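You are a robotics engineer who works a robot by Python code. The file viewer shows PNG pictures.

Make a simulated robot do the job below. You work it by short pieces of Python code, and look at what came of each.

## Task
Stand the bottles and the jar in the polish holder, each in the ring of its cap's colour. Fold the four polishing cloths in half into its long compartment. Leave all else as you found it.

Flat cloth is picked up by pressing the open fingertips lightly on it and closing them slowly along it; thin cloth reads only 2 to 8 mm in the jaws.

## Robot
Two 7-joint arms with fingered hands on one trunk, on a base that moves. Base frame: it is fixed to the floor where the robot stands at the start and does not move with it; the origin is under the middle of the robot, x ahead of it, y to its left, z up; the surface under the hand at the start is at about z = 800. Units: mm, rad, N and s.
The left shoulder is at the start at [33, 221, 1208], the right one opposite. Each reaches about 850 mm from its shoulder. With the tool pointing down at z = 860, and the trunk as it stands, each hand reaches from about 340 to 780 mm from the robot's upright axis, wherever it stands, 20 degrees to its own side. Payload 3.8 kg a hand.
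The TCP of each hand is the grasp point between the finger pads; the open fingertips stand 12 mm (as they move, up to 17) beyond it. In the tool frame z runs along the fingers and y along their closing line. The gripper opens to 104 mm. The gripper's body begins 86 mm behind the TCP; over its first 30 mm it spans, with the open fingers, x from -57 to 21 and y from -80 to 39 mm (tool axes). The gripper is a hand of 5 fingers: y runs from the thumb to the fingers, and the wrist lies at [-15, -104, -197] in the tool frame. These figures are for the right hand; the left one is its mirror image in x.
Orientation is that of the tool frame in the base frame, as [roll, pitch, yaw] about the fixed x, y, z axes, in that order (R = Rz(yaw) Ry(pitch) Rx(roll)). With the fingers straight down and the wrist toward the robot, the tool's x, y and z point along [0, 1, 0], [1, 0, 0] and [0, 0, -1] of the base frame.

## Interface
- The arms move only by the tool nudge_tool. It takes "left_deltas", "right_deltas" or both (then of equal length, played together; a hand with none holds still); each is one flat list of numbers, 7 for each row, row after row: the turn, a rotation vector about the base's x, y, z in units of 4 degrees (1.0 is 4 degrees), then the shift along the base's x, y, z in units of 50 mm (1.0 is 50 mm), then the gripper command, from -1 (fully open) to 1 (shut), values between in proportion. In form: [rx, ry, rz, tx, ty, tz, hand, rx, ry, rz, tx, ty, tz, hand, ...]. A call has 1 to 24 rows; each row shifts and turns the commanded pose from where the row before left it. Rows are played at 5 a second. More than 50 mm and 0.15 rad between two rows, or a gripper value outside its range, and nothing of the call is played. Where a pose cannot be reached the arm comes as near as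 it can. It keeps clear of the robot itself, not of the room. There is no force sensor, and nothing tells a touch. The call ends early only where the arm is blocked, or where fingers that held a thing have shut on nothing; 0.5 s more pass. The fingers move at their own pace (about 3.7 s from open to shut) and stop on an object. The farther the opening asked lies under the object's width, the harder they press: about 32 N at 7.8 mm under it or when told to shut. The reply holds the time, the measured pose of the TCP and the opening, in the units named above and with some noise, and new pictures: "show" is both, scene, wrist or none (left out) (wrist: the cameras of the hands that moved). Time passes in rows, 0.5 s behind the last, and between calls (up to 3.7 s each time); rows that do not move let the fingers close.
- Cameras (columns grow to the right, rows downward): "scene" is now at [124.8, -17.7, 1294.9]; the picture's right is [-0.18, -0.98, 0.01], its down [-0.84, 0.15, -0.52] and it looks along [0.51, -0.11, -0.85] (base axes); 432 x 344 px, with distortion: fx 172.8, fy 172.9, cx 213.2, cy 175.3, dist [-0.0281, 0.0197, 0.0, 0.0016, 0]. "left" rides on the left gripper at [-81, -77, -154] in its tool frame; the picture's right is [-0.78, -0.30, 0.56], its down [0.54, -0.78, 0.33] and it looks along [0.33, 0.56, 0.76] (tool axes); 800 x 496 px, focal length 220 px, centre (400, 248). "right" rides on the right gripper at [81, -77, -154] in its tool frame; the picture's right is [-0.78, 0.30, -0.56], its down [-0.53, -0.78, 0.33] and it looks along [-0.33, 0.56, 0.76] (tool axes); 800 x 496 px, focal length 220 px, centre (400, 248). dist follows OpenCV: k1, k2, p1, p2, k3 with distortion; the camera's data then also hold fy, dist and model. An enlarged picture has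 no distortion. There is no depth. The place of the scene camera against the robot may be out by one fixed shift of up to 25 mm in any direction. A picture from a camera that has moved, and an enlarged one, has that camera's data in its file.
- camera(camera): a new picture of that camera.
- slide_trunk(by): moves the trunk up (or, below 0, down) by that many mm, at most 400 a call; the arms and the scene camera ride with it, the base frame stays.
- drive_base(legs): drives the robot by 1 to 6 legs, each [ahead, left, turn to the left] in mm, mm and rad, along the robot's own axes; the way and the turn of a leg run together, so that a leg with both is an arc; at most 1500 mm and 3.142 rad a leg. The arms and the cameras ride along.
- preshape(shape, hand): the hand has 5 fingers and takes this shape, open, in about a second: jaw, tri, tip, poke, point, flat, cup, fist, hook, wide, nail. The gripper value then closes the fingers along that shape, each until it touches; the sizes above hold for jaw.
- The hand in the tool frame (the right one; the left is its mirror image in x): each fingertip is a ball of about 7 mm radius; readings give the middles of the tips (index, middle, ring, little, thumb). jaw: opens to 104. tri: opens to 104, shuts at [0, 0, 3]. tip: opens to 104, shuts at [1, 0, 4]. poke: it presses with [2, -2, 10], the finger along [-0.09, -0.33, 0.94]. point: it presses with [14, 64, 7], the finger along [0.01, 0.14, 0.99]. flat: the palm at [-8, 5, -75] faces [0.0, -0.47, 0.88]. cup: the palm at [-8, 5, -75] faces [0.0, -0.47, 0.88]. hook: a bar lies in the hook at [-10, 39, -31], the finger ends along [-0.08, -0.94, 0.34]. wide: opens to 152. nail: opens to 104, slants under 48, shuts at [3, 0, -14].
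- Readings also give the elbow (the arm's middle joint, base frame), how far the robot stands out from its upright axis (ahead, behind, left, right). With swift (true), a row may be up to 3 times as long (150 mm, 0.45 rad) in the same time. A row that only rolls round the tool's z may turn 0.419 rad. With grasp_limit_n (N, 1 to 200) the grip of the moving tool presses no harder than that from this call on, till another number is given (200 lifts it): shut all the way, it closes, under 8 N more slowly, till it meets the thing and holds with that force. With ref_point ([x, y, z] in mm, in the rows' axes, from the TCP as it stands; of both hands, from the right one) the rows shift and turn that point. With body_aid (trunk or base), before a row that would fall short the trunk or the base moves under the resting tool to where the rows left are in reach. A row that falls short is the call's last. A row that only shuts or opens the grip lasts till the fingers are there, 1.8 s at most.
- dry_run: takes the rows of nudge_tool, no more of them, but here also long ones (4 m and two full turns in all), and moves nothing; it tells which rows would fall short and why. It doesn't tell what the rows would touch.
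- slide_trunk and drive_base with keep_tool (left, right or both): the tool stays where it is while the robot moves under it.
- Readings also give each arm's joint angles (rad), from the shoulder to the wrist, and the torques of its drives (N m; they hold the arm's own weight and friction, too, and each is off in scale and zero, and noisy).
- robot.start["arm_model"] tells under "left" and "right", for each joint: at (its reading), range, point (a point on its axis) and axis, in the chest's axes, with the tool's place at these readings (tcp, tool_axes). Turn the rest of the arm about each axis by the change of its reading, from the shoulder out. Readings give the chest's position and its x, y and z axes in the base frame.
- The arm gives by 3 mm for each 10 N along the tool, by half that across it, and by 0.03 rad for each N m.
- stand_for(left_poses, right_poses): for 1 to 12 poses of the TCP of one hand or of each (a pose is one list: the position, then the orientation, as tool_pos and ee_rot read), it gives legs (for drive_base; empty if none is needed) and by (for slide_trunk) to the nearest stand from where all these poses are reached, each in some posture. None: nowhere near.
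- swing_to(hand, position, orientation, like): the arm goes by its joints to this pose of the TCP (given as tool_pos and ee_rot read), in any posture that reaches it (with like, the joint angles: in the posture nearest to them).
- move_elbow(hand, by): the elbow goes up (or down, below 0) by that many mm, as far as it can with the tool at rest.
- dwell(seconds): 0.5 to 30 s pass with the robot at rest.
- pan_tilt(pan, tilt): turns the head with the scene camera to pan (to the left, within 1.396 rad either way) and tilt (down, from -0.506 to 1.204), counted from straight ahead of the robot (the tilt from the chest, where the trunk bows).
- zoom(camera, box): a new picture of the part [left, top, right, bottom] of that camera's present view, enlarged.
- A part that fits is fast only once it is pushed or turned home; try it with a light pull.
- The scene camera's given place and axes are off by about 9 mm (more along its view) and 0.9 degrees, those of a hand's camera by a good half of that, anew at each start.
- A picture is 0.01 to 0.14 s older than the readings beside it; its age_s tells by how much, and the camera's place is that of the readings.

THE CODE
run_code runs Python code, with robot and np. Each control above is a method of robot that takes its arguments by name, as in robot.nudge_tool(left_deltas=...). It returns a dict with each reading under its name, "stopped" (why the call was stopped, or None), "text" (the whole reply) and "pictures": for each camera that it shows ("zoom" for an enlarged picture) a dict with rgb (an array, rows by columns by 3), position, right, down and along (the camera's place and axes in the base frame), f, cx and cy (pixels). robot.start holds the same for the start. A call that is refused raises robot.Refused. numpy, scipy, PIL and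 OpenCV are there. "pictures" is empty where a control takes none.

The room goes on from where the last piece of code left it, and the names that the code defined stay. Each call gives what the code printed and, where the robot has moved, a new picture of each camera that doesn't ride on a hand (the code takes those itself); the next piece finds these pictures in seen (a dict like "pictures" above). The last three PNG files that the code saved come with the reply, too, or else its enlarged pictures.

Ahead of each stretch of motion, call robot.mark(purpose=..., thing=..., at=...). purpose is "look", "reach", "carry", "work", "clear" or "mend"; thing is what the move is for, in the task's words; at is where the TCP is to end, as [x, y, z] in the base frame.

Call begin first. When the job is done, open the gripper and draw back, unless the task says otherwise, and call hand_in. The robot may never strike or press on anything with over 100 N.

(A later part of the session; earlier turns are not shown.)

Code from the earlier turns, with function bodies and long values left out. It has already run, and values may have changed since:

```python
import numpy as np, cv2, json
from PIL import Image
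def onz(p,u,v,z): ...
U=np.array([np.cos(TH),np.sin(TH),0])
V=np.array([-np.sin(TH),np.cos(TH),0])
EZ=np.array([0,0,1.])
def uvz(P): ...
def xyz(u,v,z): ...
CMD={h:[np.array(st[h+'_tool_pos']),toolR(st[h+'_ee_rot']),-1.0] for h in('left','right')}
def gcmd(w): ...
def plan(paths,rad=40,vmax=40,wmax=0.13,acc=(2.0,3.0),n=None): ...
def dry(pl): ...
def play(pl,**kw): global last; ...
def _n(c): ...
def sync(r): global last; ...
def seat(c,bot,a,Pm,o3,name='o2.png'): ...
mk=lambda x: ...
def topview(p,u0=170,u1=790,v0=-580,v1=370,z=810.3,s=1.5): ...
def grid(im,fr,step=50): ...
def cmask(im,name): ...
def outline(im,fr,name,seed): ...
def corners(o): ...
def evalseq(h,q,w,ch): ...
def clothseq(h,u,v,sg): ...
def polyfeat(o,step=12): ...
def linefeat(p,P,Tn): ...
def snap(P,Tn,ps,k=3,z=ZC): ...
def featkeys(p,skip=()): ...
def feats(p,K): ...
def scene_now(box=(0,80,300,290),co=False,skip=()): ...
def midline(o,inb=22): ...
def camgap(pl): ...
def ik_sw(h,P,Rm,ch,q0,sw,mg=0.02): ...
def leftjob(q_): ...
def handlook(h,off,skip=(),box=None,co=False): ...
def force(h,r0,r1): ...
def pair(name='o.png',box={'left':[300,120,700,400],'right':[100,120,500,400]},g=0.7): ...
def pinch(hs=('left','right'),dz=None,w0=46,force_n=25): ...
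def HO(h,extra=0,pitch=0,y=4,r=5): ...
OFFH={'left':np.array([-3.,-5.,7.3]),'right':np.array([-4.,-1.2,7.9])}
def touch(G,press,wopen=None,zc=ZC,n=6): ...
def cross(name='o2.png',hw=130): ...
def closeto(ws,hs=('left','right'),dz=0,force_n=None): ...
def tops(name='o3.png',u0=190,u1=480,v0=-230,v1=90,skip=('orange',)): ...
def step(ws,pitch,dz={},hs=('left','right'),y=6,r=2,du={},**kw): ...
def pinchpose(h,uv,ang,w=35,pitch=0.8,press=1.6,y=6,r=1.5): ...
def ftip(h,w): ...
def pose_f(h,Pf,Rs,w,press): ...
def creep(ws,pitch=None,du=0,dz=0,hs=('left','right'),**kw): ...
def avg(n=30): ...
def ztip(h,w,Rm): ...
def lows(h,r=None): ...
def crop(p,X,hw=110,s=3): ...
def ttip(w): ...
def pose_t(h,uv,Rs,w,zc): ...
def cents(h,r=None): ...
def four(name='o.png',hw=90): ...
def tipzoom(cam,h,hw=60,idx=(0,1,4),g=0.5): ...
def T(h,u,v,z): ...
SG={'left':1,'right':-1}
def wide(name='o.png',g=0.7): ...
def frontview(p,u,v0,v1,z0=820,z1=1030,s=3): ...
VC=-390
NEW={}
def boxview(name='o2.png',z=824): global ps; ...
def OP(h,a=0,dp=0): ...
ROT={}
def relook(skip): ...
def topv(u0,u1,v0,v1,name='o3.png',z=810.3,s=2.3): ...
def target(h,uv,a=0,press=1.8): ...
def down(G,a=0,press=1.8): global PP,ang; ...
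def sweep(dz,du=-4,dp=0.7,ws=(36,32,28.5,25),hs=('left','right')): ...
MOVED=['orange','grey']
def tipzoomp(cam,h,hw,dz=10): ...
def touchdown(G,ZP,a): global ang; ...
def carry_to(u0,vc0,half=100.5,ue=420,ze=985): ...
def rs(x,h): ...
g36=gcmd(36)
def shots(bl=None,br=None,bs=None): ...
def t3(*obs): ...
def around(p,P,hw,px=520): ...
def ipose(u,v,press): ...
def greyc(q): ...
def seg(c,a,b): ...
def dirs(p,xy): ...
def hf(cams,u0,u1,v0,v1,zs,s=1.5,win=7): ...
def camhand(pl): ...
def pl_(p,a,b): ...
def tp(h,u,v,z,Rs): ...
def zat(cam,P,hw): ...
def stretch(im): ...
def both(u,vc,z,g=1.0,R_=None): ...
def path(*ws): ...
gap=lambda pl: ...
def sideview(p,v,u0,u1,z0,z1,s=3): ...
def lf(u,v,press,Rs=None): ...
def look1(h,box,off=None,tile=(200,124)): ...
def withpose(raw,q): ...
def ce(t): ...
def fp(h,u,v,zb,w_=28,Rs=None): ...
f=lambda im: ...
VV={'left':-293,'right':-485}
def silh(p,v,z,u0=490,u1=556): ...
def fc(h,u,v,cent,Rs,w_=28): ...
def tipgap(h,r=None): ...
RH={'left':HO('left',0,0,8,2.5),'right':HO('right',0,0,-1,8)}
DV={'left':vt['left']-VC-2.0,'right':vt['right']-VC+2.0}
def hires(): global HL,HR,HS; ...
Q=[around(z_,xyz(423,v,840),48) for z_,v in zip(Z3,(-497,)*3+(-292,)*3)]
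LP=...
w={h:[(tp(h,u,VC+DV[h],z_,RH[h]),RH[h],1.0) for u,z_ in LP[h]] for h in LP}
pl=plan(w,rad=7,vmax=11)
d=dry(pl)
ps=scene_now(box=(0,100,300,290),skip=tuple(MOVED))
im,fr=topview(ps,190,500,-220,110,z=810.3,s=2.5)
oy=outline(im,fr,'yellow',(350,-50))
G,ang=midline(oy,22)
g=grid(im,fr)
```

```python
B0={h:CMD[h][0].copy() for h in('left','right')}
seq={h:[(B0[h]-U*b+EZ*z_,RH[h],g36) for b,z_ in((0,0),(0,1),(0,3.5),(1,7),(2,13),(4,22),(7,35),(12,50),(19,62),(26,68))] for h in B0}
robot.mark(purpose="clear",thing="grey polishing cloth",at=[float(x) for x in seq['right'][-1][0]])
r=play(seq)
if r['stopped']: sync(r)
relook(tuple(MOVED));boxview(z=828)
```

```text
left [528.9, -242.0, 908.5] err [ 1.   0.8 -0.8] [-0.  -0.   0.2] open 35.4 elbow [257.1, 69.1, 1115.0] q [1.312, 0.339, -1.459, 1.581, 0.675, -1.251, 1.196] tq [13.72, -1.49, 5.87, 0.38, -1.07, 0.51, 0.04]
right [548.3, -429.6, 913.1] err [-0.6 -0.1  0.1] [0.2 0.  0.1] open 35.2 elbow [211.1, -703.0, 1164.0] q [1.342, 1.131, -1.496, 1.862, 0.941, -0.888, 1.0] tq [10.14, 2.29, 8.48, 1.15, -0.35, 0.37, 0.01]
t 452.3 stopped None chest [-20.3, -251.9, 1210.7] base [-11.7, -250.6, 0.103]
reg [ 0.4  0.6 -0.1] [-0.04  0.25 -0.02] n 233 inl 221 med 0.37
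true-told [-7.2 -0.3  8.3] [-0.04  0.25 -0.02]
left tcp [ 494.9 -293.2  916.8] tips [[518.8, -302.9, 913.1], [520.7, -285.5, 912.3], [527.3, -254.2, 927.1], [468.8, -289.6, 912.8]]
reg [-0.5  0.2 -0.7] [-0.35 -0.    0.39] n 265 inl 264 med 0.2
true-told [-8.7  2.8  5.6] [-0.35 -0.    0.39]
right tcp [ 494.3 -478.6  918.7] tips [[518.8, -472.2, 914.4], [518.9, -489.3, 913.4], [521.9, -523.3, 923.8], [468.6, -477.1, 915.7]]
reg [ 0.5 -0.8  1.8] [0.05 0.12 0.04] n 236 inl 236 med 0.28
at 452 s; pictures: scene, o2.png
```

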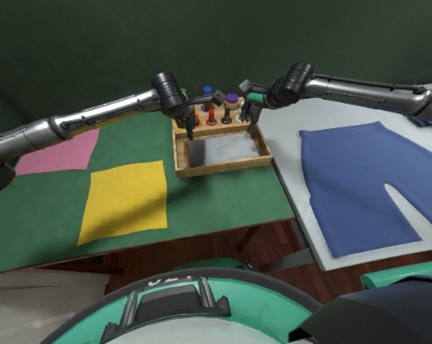

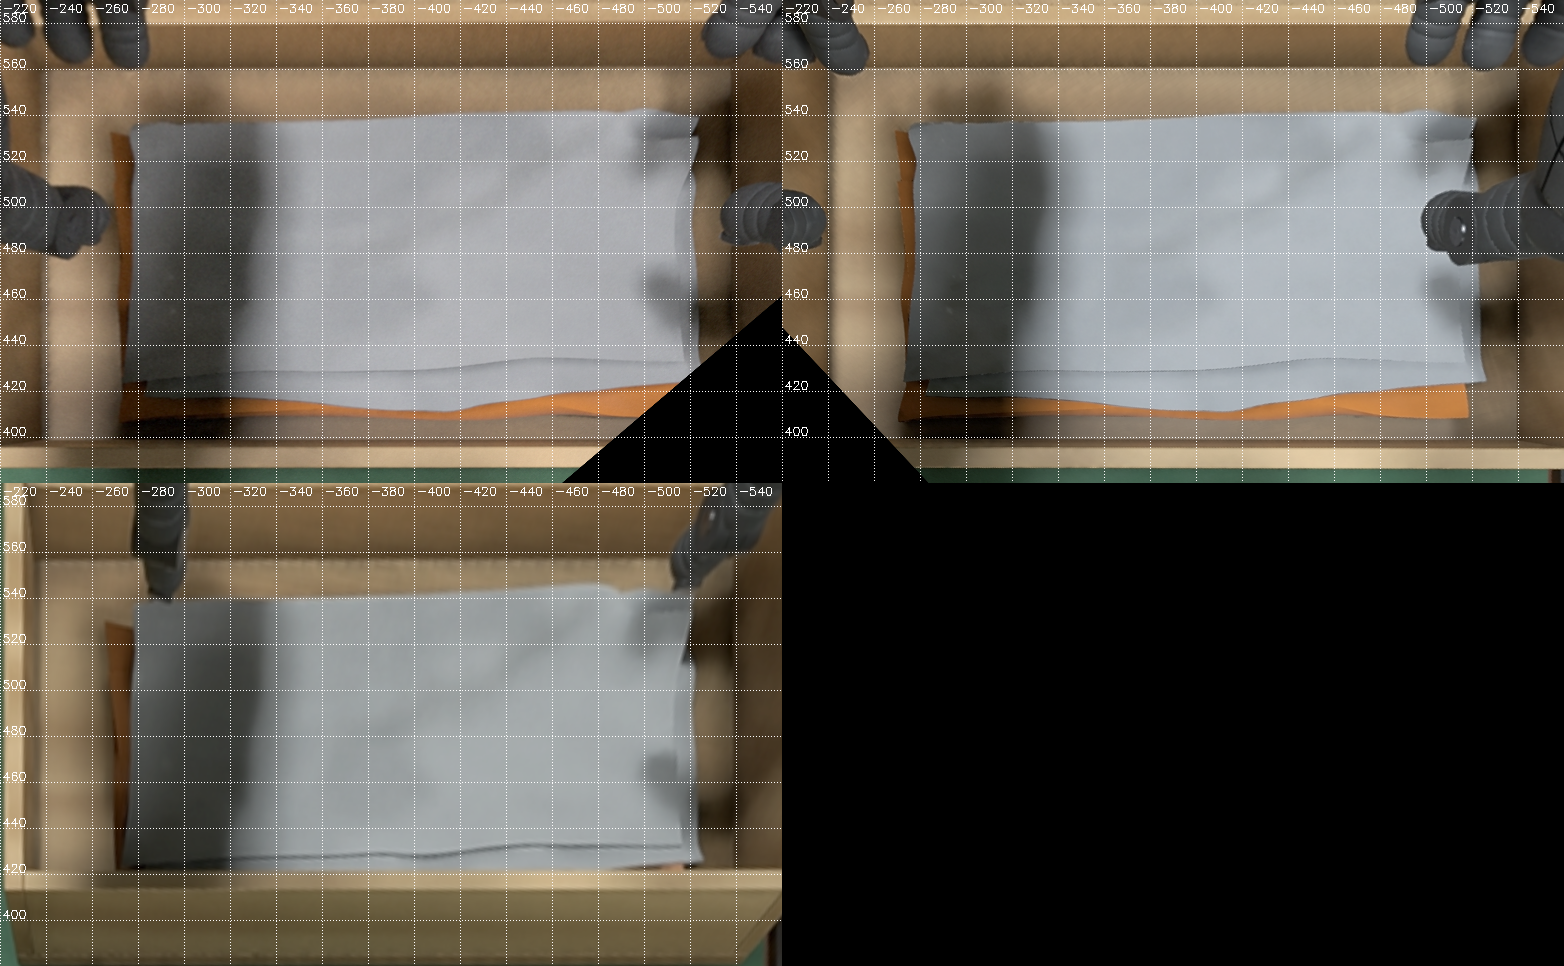

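```python
G={h:G[h]+np.array([3.5,-SG[h]*1.0]) for h in G};print(G)
OFFH['left']=np.array([-4.,-6.5,7.5]);OFFH['right']=np.array([-4.8,-4,5.5])
O={h:OP(h,ang) for h in G}
def PT(h,z): P=xyz(*G[h],0)-OFFH[h];P[2]=z;return P
w={h:[(T(h,420,VC+120+SG[h]*100,925),O[h],g36),(PT(h,895),O[h],g36),(PT(h,826),O[h],g36)] for h in G}
pl=plan(w,rad=40,vmax=38);d=dry(pl);print(d,camgap(pl))
print([uvz(s[0]+OFFH['right']).round(0).tolist() for s in pl['right']])
if 'every row' in d and min(camgap(pl))>=50:
    robot.mark(purpose="reach",thing="yellow polishing cloth",at=[float(x) for x in PT('right',811)])
    r=play(pl,grasp_limit_n=6);r_free=r
    if r['stopped']: sync(r)
    for h in G: print(h,cents(h),r[h+'_fingertips'])
    relook(tuple(MOVED));topv(200,500,-220,110,s=2.3)
```

```text
{'left': array([351.98531641,  37.02087138]), 'right': array([ 359.68819914, -164.11310748])}
every row is in reach
left fingertips at the last pose, as now bent (base frame): [[376.0, 74.0, 821.0], [376.0, 91.0, 822.0], [375.0, 107.0, 826.0], [377.0, 122.0, 839.0], [325.0, 79.0, 822.0]]
right fingertips at the last pose, as now bent (base frame): [[400.0, -111.0, 823.0], [406.0, -127.0, 822.0], [410.0, -143.0, 826.0], [416.0, -157.0, 838.0], [354.0, -130.0, 822.0]] [60, 58, 55, 53, 52, 52, 52, 52, 53, 53, 53, 53, 53, 53]
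[[492.0, -477.0, 919.0], [477.0, -454.0, 920.0], [458.0, -427.0, 922.0], [440.0, -399.0, 923.0], [423.0, -369.0, 923.0], [410.0, -337.0, 921.0], [400.0, -303.0, 917.0], [391.0, -269.0, 913.0], [381.0, -235.0, 909.0], [371.0, -202.0, 905.0], [362.0, -172.0, 889.0], [360.0, -164.0, 859.0], [360.0, -164.0, 839.0], [360.0, -164.0, 832.0]]
left [351.0, 79.8, 825.9] err [ 0.5  1.3 -0.1] [ 0.1 -0.2 -0.1] open 35.4 elbow [10.9, 263.1, 1176.0] q [1.025, 1.482, -1.571, 2.22, 0.417, -0.747, 1.182] tq [5.8, 5.31, 5.28, 0.73, -1.0, 0.25, 0.13]
right [378.5, -122.6, 826.0] err [-0.6  0.8 -0. ] [ 0.1  0.  -0.1] open 35.2 elbow [302.1, -491.1, 1075.9] q [1.19, 0.271, -1.714, 1.833, 0.387, -1.403, 1.576] tq [9.58, -1.67, 6.86, 4.64, -0.96, 0.04, 0.12]
t 455.6 stopped None chest [-20.9, -251.6, 1211.3] base [-11.7, -250.6, 0.103]
left [822.2 822.6 826.8 839.7 821.6] [[-6.2, 25.0, 3.9], [11.3, 24.5, 4.0], [27.1, 24.9, 0.2], [42.5, 26.8, -12.2], [0.2, -26.3, 3.9]]
right [821.7 823.  826.  838.1 822. ] [[6.1, 24.4, 5.2], [-11.0, 24.8, 3.8], [-27.4, 25.1, 0.7], [-43.1, 28.3, -11.4], [0.6, -25.7, 3.1]]
reg [-0.8  1.2  0.5] [-0.01  0.14 -0.13] n 68 inl 68 med 0.2
true-told [-5.  -5.5  7.8] [-0.01  0.14 -0.13]
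left tcp [351.7  39.4 833.7] tips [[376.2, 31.2, 830.2], [377.2, 48.7, 830.5], [381.7, 79.2, 847.5], [325.6, 41.9, 829.3]]
reg [-1.8  0.3  0.1] [-0.1  -0.3   0.32] n 62 inl 62 med 0.11
true-told [-5.5 -3.4  6.2] [-0.1  -0.3   0.32]
right tcp [ 358.5 -162.6  832.2] tips [[381.8, -152.6, 827.7], [384.9, -169.5, 829.0], [393.0, -200.8, 844.1], [333.2, -166.1, 828.4]]
at 456 s; pictures: scene, o3.png
```

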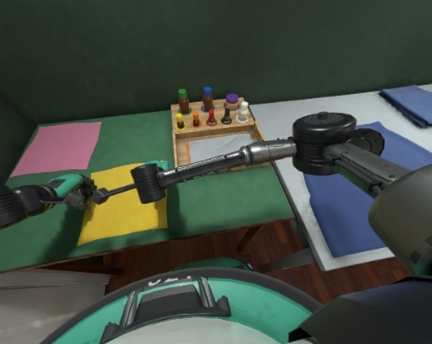

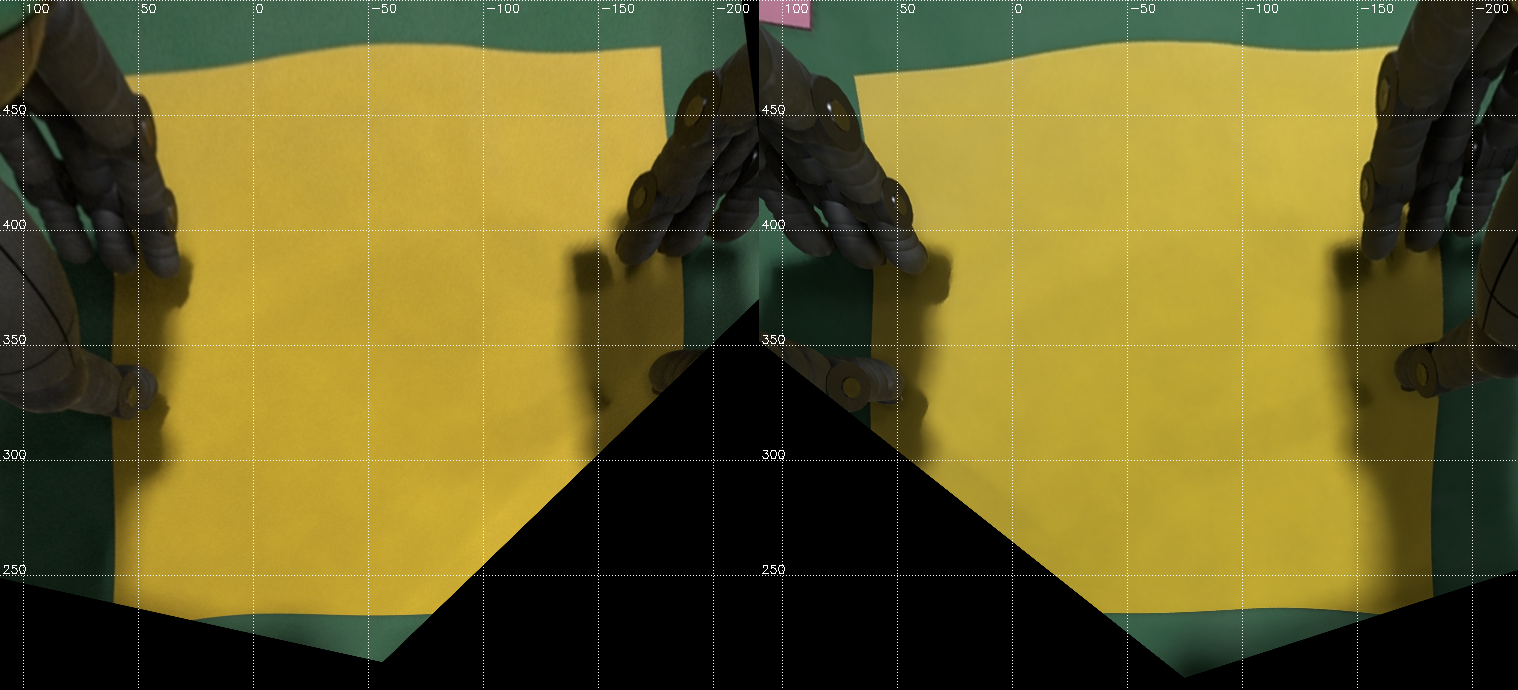

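```python
OFFH['left']=NEW['left'].copy();OFFH['right']=NEW['right'].copy()
ZP={'left':811.6,'right':810.6};adj={'left':np.array([-0.3,-1.2,0]),'right':np.array([0.5,-0.6,0])}
PP={h:PT(h,ZP[h])+adj[h] for h in G}
seq={h:[(PP[h]+[0,0,k],O[h],g36) for k in(10,5.5,2,0.4,0)] for h in G}
print(camgap(seq))
r=play(seq,grasp_limit_n=6)
if r['stopped']: sync(r)
for h in G: print(h,cents(h),force(h,r_free,r).round(1),r[h+'_fingertips'])
```

```text
[52, 52, 52, 52, 52]
left [351.7, 76.4, 814.3] err [0.5 0.2 2.7] [ 0.2  0.  -0.1] open 36.0 elbow [17.2, 262.1, 1168.9] q [1.004, 1.45, -1.576, 2.192, 0.384, -0.744, 1.208] tq [5.33, 5.69, 2.8, -0.52, -0.46, 0.2, 0.08]
right [379.0, -124.2, 813.2] err [-1.3  0.4  2.6] [0.2 0.1 0. ] open 35.6 elbow [298.9, -491.0, 1070.0] q [1.169, 0.269, -1.724, 1.805, 0.367, -1.375, 1.578] tq [8.74, -1.38, 5.65, 3.42, -0.37, -0.02, 0.03]
t 457.0 stopped None chest [-21.9, -252.4, 1211.3] base [-11.7, -250.6, 0.103]
left [810.5 810.9 815.2 828.  810.9] [-0.   0.1  5.3] [[-6.2, 25.0, 3.9], [11.3, 24.5, 4.0], [27.1, 24.9, 0.2], [42.5, 26.8, -12.2], [0.9, -26.5, 3.1]]
right [808.9 810.2 813.1 825.2 809.2] [-0.   0.2  4. ] [[6.1, 24.4, 5.2], [-11.0, 24.8, 3.8], [-27.4, 25.1, 0.7], [-43.1, 28.3, -11.4], [0.6, -25.7, 3.1]]
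at 457 s; pictures: scene
```

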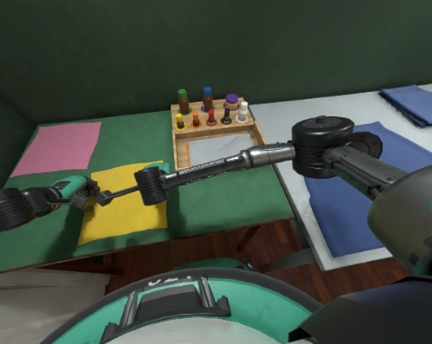

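```python
for h in G: PP[h]=PP[h]+[0,0,-0.35]
seq={h:[(PP[h],O[h],g36),(PP[h],OP(h,ang,0.15),gcmd(31.5)),(PP[h],OP(h,ang,0.3),gcmd(27)),(PP[h],OP(h,ang,0.45),gcmd(21.5)),(PP[h],OP(h,ang,0.6),gcmd(16)),(PP[h],OP(h,ang,0.6),gcmd(16))] for h in G}
r=play(seq,grasp_limit_n=6)
if r['stopped']: sync(r)
for h in G: print(h,cents(h),force(h,r_free,r).round(1),r[h+'_fingertips'])
four('o1.png',hw=80)
```

```text
left [351.9, 76.3, 813.8] err [0.7 0.1 2.5] [ 0.  -0.  -0.2] open 24.2 elbow [17.2, 262.1, 1168.9] q [0.998, 1.454, -1.578, 2.192, 0.36, -0.735, 1.225] tq [4.38, 6.44, 3.43, -0.18, -0.34, 0.14, 0.13]
right [378.7, -124.0, 812.9] err [-1.6  0.6  2.6] [0.1 0.4 0. ] open 22.0 elbow [298.9, -491.0, 1070.0] q [1.168, 0.269, -1.728, 1.808, 0.36, -1.377, 1.581] tq [9.39, -0.73, 6.03, 2.75, -0.67, -0.23, 0.02]
t 458.7 stopped None chest [-21.7, -252.3, 1211.3] base [-11.7, -250.6, 0.103]
left [810.  809.9 814.8 827.4 811.9] [ 2.1 -0.1  3. ] [[-5.6, 17.5, 4.1], [10.7, 18.9, 4.6], [27.0, 15.9, 0.0], [43.8, 18.3, -12.1], [-1.1, -15.2, 1.5]]
right [810.2 809.6 813.4 825.1 808.9] [-1.6  0.6  3.8] [[6.1, 15.8, 3.4], [-11.4, 15.9, 3.8], [-26.7, 13.7, -0.2], [-41.9, 15.7, -11.9], [0.1, -20.0, 3.2]]
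at 459 s; pictures: scene, o1.png
```

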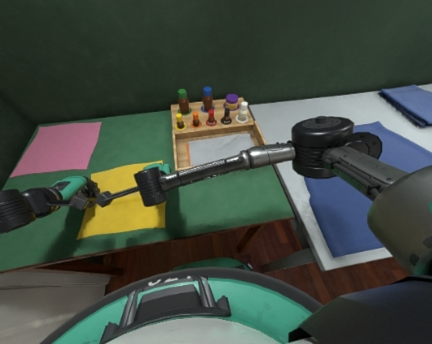

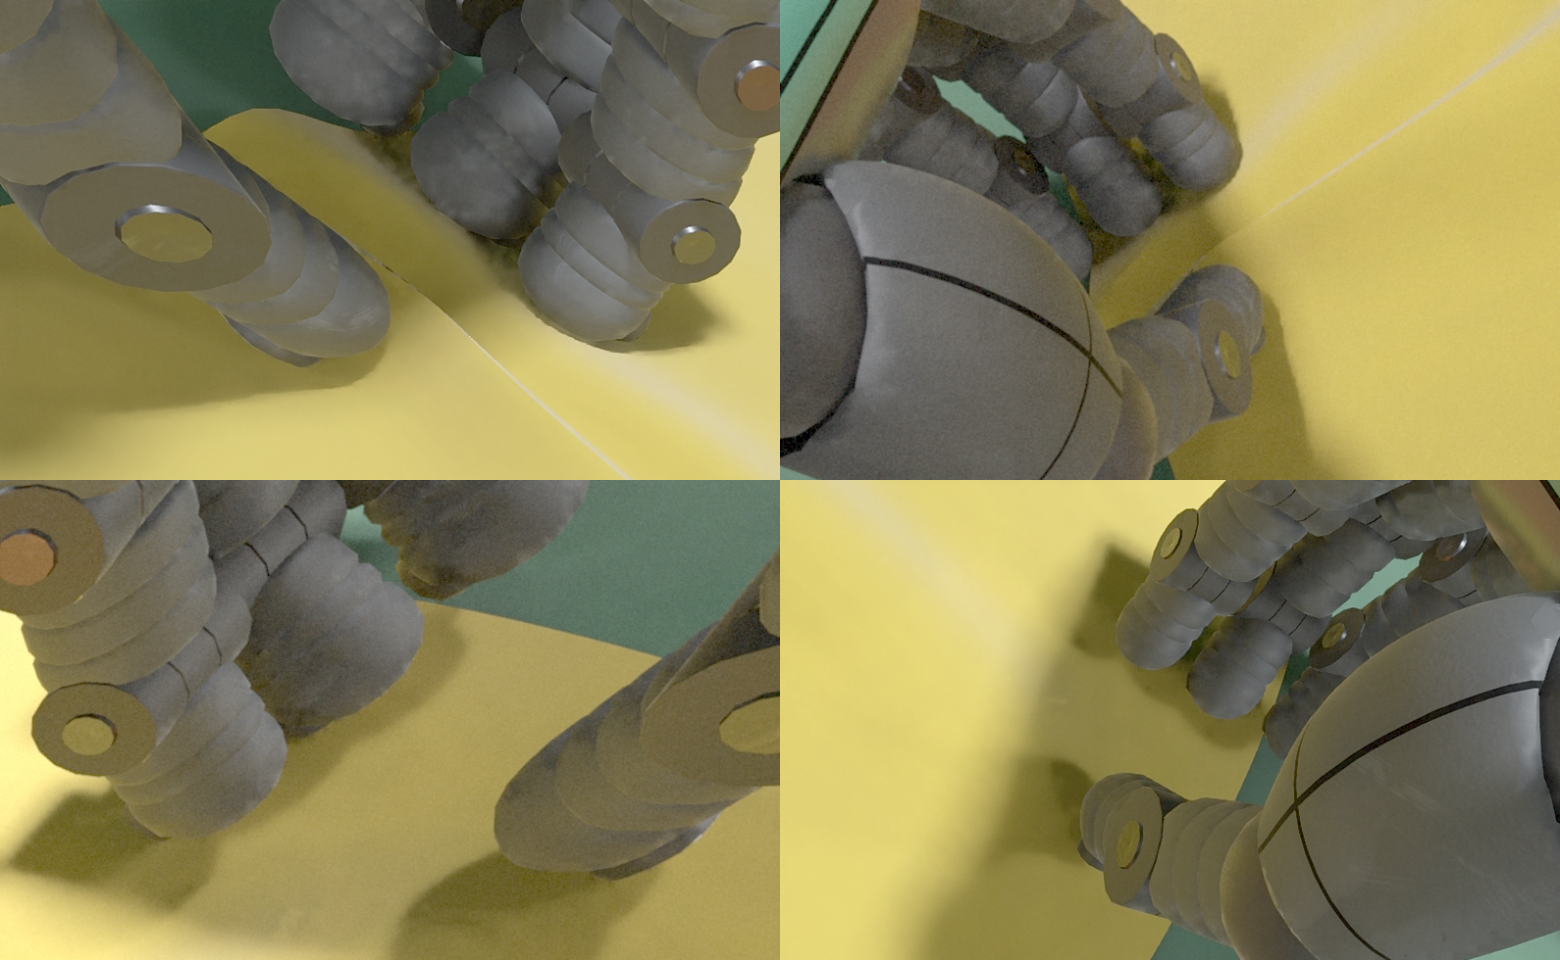

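```python
relook(tuple(MOVED));topv(200,500,-220,110,s=2.3)
print(ROT)
```

```text
reg [-0.1  0.   0.2] [ 0.01  0.12 -0.14] n 62 inl 62 med 0.16
true-told [-5.2 -5.6  7.9] [ 0.01  0.12 -0.14]
left tcp [352.1  35.7 821.7] tips [[369.1, 28.7, 817.9], [371.9, 44.9, 817.9], [373.7, 77.5, 835.3], [336.9, 36.0, 819.8]]
reg [-1.5 -0.3 -0.4] [-0.09 -0.27  0.29] n 57 inl 57 med 0.11
true-told [-6.  -3.5  6.3] [-0.09 -0.27  0.29]
right tcp [ 358.1 -164.   819.2] tips [[372.8, -155.4, 816.4], [375.7, -172.7, 815.8], [380.0, -203.0, 831.2], [338.5, -167.1, 815.4]]
{'left': array([[ 9.99994650e-01,  2.47372069e-03,  2.14021098e-03],
       [-2.47353179e-03,  9.99996937e-01, -9.09033860e-05],
       [-2.14042930e-03,  8.56090198e-05,  9.99997706e-01]]), 'right': array([[ 0.99997615, -0.00499871, -0.00476571],
       [ 0.00500593,  0.99998634,  0.00150535],
       [ 0.00475812, -0.00152917,  0.99998751]])}
at 459 s; pictures: o3.png
```

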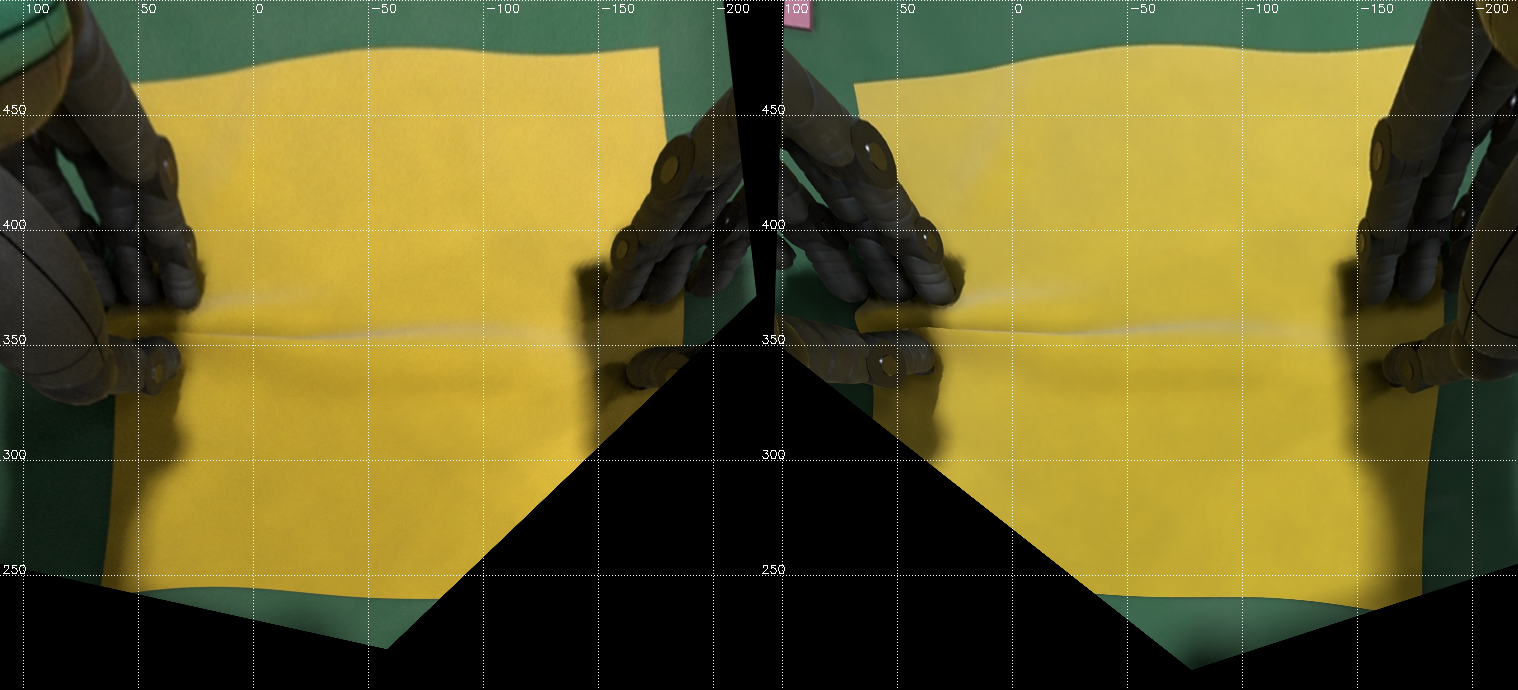

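```python
g38=gcmd(38)
seq={'left':[(PP['left'],OP('left',ang,0.6),1.0)]*5+[(PP['left']+[0,0,k],OP('left',ang,0.6),1.0) for k in(0.3,0.6,0.9,1.2,1.5,1.8)],
     'right':[(PP['right']+[0,0,k],OP('right',ang,0.2),gcmd(16)) for k in(2.5,5,6.5)]+[(PP['right']+[0,0,7],OP('right',ang,-0.2),g38)]*8}
r=play(seq,grasp_limit_n=6)
if r['stopped']: sync(r)
for h in G: print(h,cents(h),force(h,r_free,r).round(1),tipgap(h),r[h+'_fingertips'])
four('o1.png',hw=80);relook(tuple(MOVED));topv(200,500,-220,110,s=2.3)
```

```text
left [353.3, 76.9, 813.6] err [2.1 0.7 0.6] [ 0.  -0.  -0.1] open 15.6 elbow [17.2, 262.1, 1168.9] q [0.998, 1.454, -1.578, 2.192, 0.361, -0.733, 1.225] tq [4.53, 5.77, 3.47, 0.53, -0.27, -0.01, 0.13]
right [379.7, -124.1, 817.5] err [-0.6  0.5  0.2] [ 0.3 -0.   0. ] open 35.8 elbow [300.1, -492.0, 1070.9] q [1.173, 0.274, -1.716, 1.817, 0.374, -1.386, 1.573] tq [9.8, -2.02, 7.29, 4.29, -0.81, -0.07, 0.06]
t 461.9 stopped None chest [-20.8, -251.8, 1211.3] base [-11.7, -250.6, 0.103]
left [810.5 811.  814.8 827.1 812.6] [3.6 0.  1.4] [ 8.3 11.3] [[-6.0, 12.8, 3.2], [11.0, 13.4, 3.2], [27.4, 10.2, -0.3], [42.9, 12.3, -12.1], [-1.0, -8.8, 0.8]]
right [814.3 814.1 818.2 830.  813.8] [ 0.5  0.7 -0.7] [39.8 39.7] [[6.8, 26.4, 4.1], [-10.9, 25.5, 4.2], [-27.8, 27.7, 0.0], [-42.7, 28.7, -11.9], [0.2, -27.0, 2.8]]
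reg [-0.7 -0.1  0.2] [-0.    0.1  -0.15] n 61 inl 61 med 0.17
true-told [-5.7 -5.8  7.9] [-0.    0.1  -0.15]
left tcp [353.   36.1 821.5] tips [[365.3, 29.1, 818.5], [367.4, 46.0, 818.9], [368.5, 77.5, 834.9], [344.2, 35.8, 820.4]]
reg [-1.5 -0.5 -0.5] [-0.09 -0.29  0.3 ] n 57 inl 57 med 0.09
true-told [-5.9 -3.6  6.3] [-0.09 -0.29  0.3 ]
right tcp [ 359.1 -164.4  823.8] tips [[384.2, -153.4, 820.4], [386.2, -171.0, 820.1], [394.0, -202.1, 836.0], [332.5, -168.5, 820.3]]
at 462 s; pictures: scene, o1.png, o3.png
```

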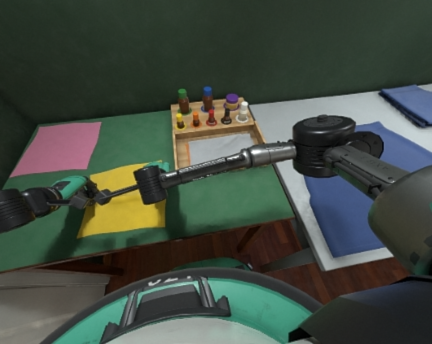

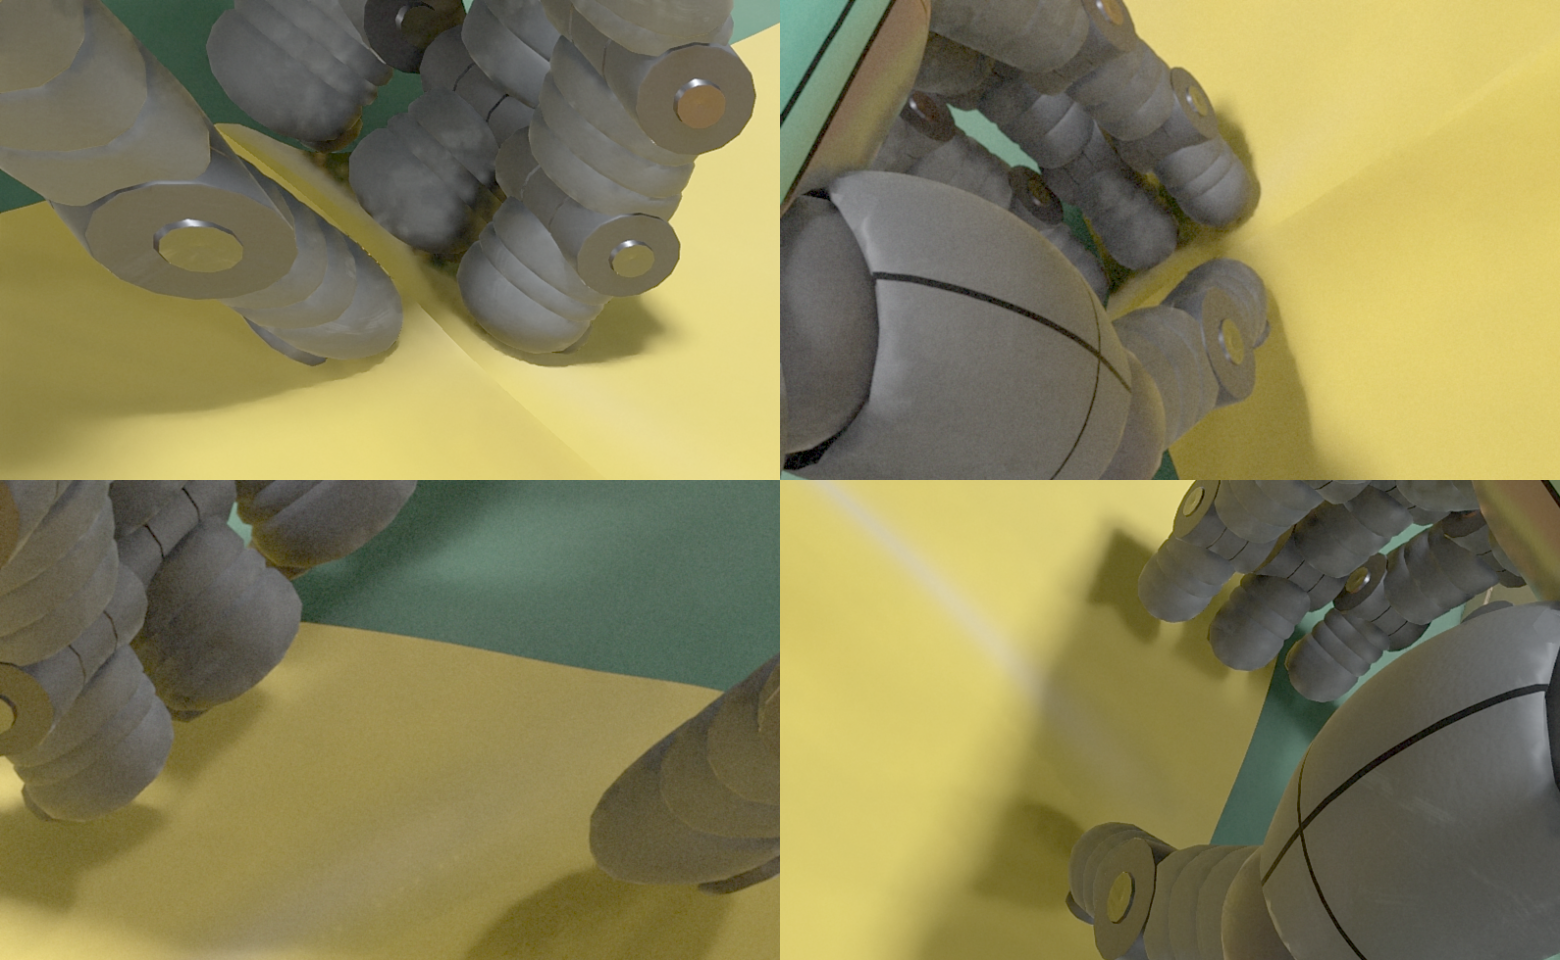

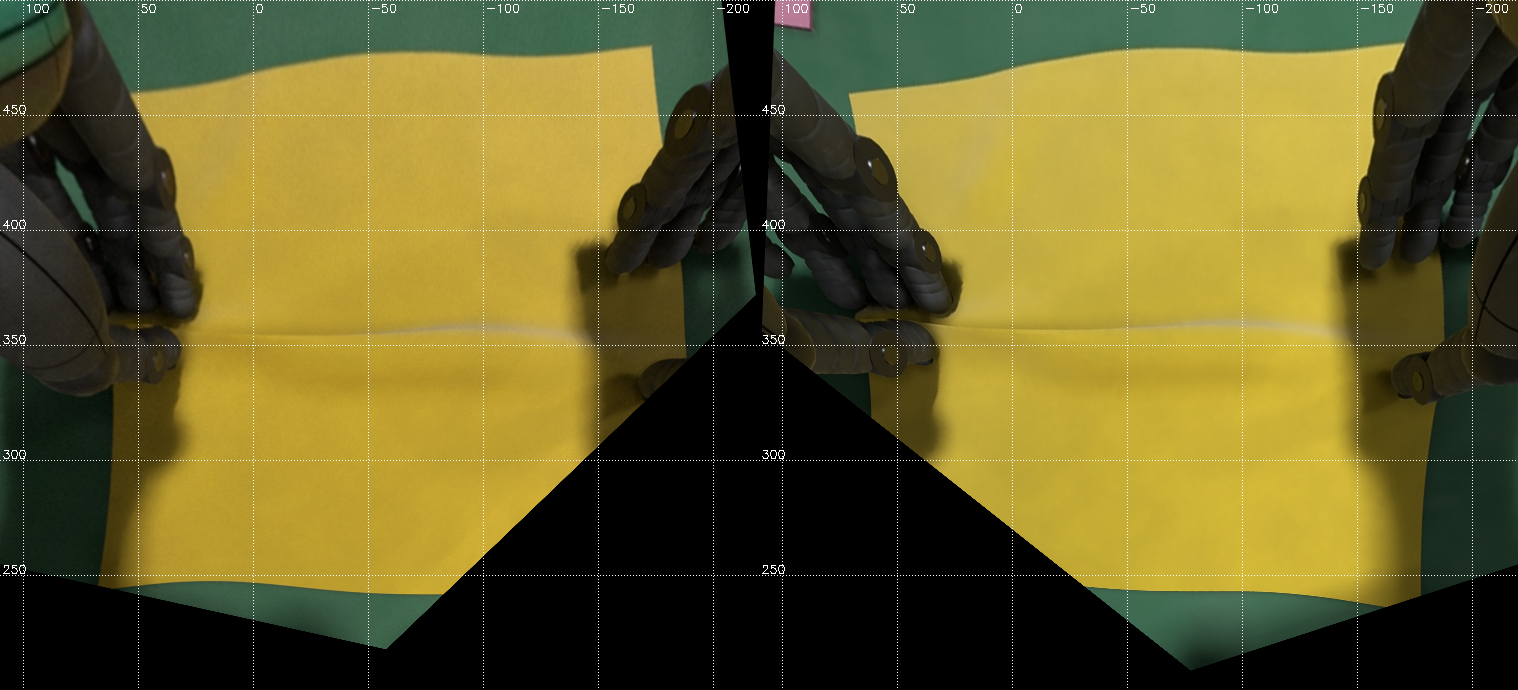

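```python
PP['right']=PP['right']+[0,0,-0.2];dR=-0.3
seq={'right':[(PP['right']+[0,0,k],OP('right',ang,dR),g38) for k in(3.5,1,0,0)]+[(PP['right'],OP('right',ang,dR+0.1*i),gcmd(w_)) for i,w_ in enumerate((33,28,22,16,16,16))]}
seq['left']=[(PP['left']+[0,0,k],OP('left',ang,0.6),1.0) for k in(2.1,2.4,2.7,3.0,3.3,3.6,3.6,3.6,3.6,3.6)]
r=play(seq,grasp_limit_n=6)
if r['stopped']: sync(r)
for h in G: print(h,cents(h),force(h,r_free,r).round(1),tipgap(h),r[h+'_fingertips'])
four('o1.png',hw=80)
```

```text
right [378.6, -123.9, 812.1] err [-1.7  0.7  2.1] [0.3 0.2 0.2] open 13.4 elbow [298.0, -492.0, 1068.9] q [1.162, 0.272, -1.723, 1.808, 0.358, -1.374, 1.574] tq [9.49, -1.1, 6.2, 2.79, -0.78, -0.13, 0.07]
left [351.4, 76.9, 814.6] err [ 0.2  0.7 -0.2] [ 0.1  0.1 -0.1] open 8.0 elbow [16.0, 261.9, 1170.1] q [0.998, 1.456, -1.576, 2.196, 0.367, -0.738, 1.22] tq [5.7, 5.51, 4.46, 1.03, -0.66, 0.35, 0.1]
t 465.2 stopped None chest [-21.6, -251.9, 1211.1] base [-11.7, -250.6, 0.103]
left [811.9 812.3 815.5 828.  813.7] [ 1.9  0.6 -0.3] [2.1 5.9] [[-5.7, 9.2, 2.7], [11.4, 9.8, 2.8], [26.3, 5.8, -0.1], [42.8, 7.3, -12.1], [-0.6, -5.9, 0.8]]
right [809.3 809.9 812.2 825.  809.2] [-1.9 -0.1  3.8] [ 9.5 11.4] [[5.5, 10.7, 3.2], [-10.6, 11.4, 2.5], [-28.5, 8.1, -0.1], [-42.1, 10.3, -13.0], [-0.7, -12.0, 2.5]]
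at 465 s; pictures: scene, o1.png
```

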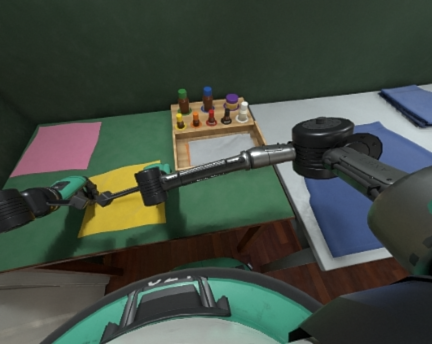

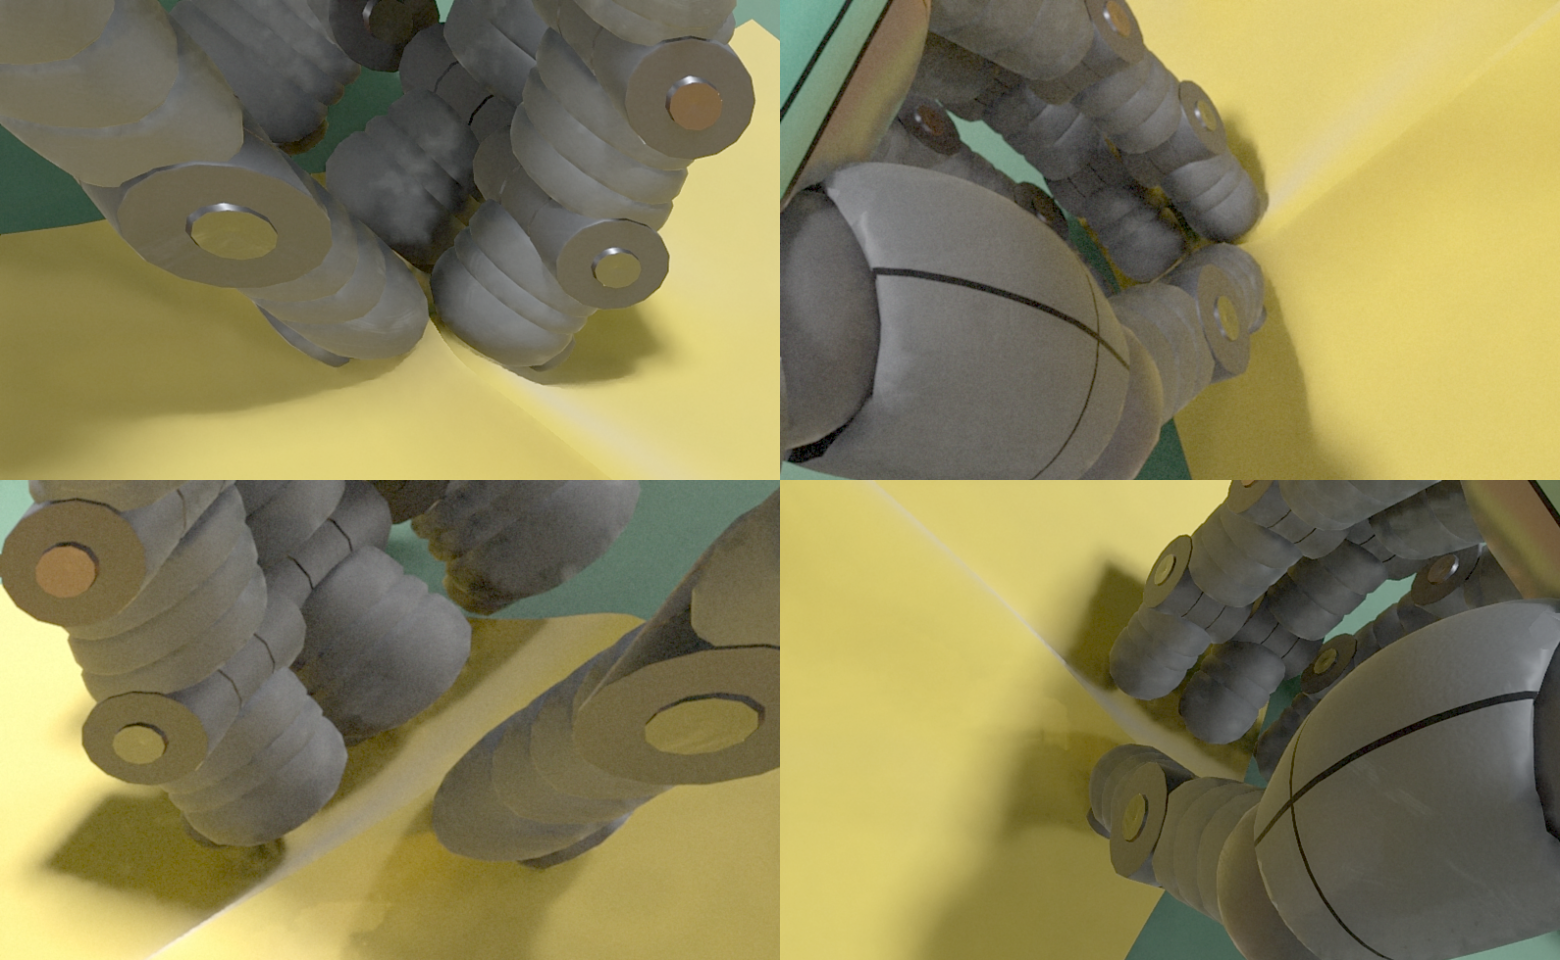

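```python
RH={'left':OP('left',ang,0.6),'right':OP('right',ang,0.3)}
seq={'right':[(PP['right']+[0,0,k],RH['right'],1.0) for k in(0,0,0,0.3,0.6,0.9,1.2,1.5,1.8,2.1,2.4,2.7,3.0,3.3)]}
r=play(seq,grasp_limit_n=6)
if r['stopped']: sync(r)
for h in G: print(h,cents(h),force(h,r_free,r).round(1),tipgap(h),r[h+'_fingertips'])
four('o1.png',hw=50)
```

```text
right [379.6, -123.9, 813.5] err [-0.7  0.7  0.2] [0.  0.2 0.1] open 0.8 elbow [299.1, -492.1, 1069.1] q [1.164, 0.272, -1.721, 1.81, 0.358, -1.379, 1.573] tq [9.08, -1.94, 6.17, 3.99, -0.56, -0.11, 0.03]
t 468.1 stopped None chest [-21.1, -251.7, 1211.1] base [-11.7, -250.6, 0.103]
left [811.7 812.1 815.3 827.8 813.5] [ 2.2  0.3 -0.6] [2.1 5.9] [[-5.7, 9.2, 2.7], [11.4, 9.8, 2.8], [26.3, 5.8, -0.1], [42.8, 7.3, -12.1], [-0.6, -5.9, 0.8]]
right [810.  809.3 814.  824.9 811.2] [0.6 0.8 1.5] [2.3 4.3] [[6.4, 6.6, 3.8], [-11.2, 4.6, 4.3], [-28.3, 1.0, -0.6], [-42.9, 2.3, -11.6], [1.1, -8.7, 2.0]]
at 468 s; pictures: scene, o1.png
```

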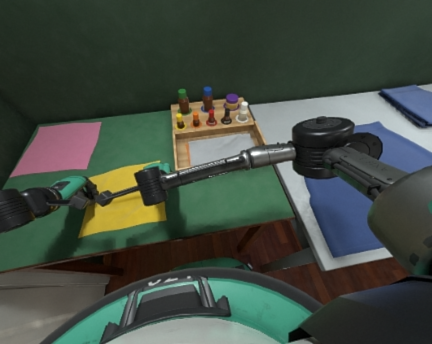

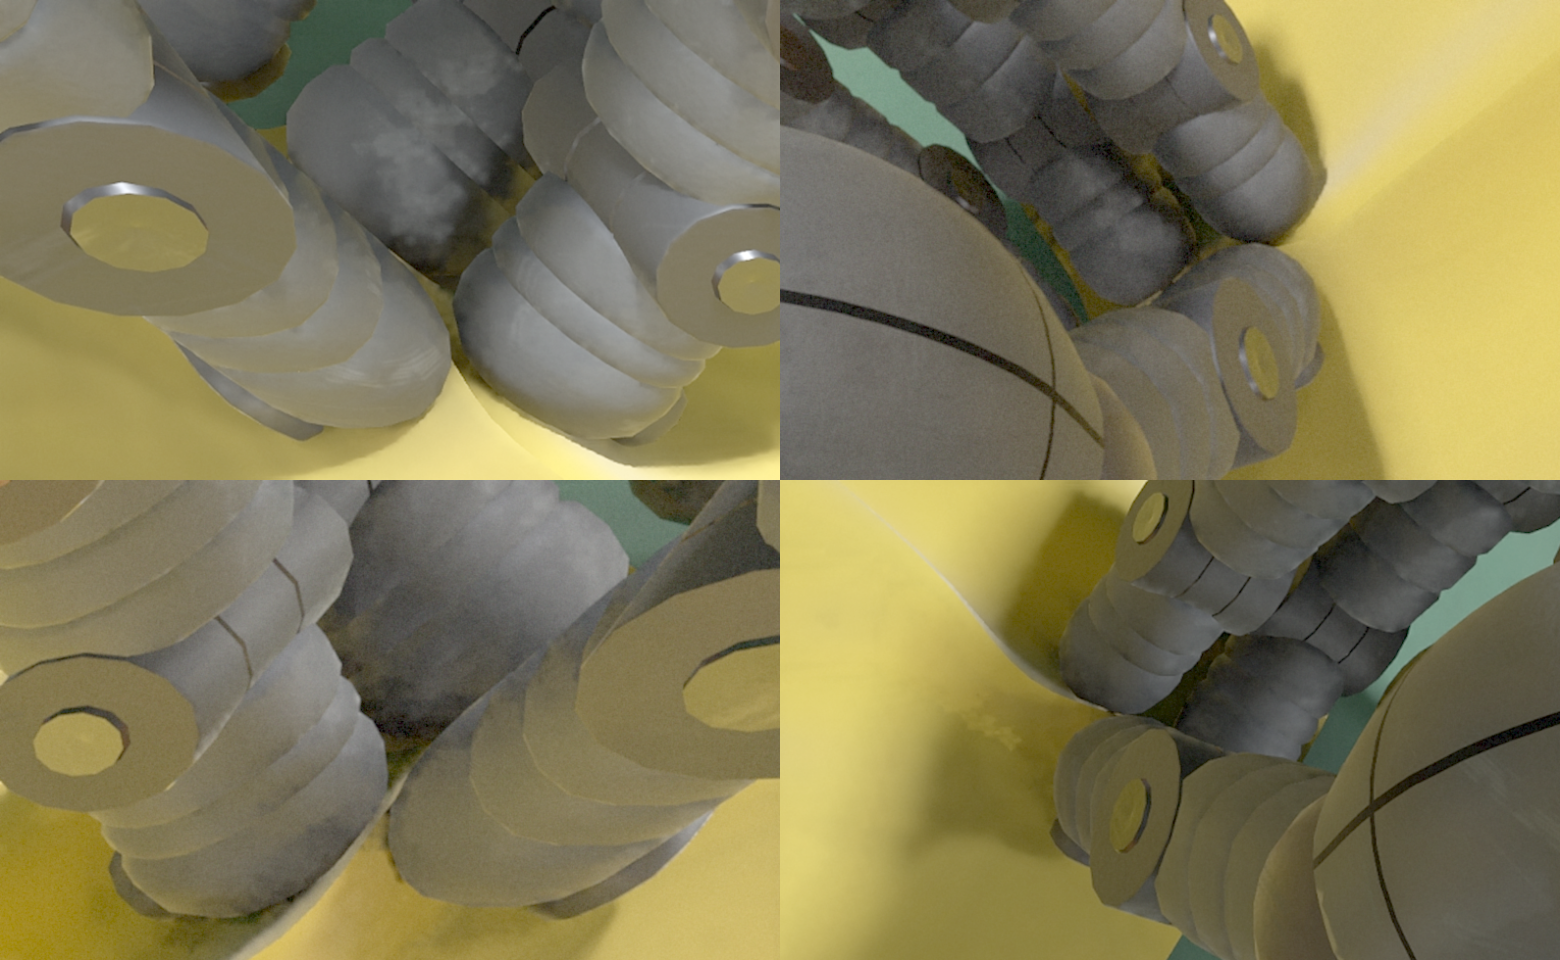

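```python
B0={h:CMD[h][0].copy() for h in G}
seq={h:[(B0[h]+[0,0,k]-SG[h]*V*k*0.07,RH[h],1.0) for k in(0.6,1.6,3.2,5.5,8.5,12,16,20,23.5,25)] for h in G}
print(camgap(seq))
robot.mark(purpose="carry",thing="yellow polishing cloth",at=[float(x) for x in seq['right'][-1][0]])
r=play(seq,grasp_limit_n=6)
if r['stopped']: sync(r)
for h in G: print(h,tipgap(h),r[h+'_fingertips'])
four('o1.png',hw=70)
```

```text
[52, 52, 52, 52, 51, 51, 50, 49, 49, 49]
left [352.2, 75.4, 838.3] err [ 0.8  0.9 -1.6] [ 0.1  0.2 -0.1] open 5.6 elbow [8.1, 264.1, 1177.6] q [1.031, 1.497, -1.541, 2.253, 0.45, -0.771, 1.162] tq [6.29, 5.26, 4.79, 0.55, -0.85, 0.42, 0.19]
right [379.9, -122.6, 838.3] err [-0.2  0.2 -0. ] [0.2 0.3 0.1] open 0.4 elbow [305.0, -492.1, 1080.0] q [1.208, 0.276, -1.695, 1.857, 0.41, -1.424, 1.562] tq [9.46, -2.25, 7.12, 3.64, -0.81, 0.01, 0.05]
t 471.1 stopped None chest [-20.6, -251.8, 1210.1] base [-11.7, -250.6, 0.103]
left [-0.7  4.8] [[-6.3, 8.0, 3.4], [11.5, 8.7, 3.4], [27.4, 5.2, 0.1], [42.5, 6.3, -11.8], [-1.8, -4.4, 1.6]]
right [1.  1.3] [[6.4, 6.6, 3.8], [-10.9, 2.7, 3.5], [-28.3, 1.0, -0.6], [-42.9, 2.3, -11.6], [0.7, -7.2, 2.1]]
at 471 s; pictures: scene, o1.png
```

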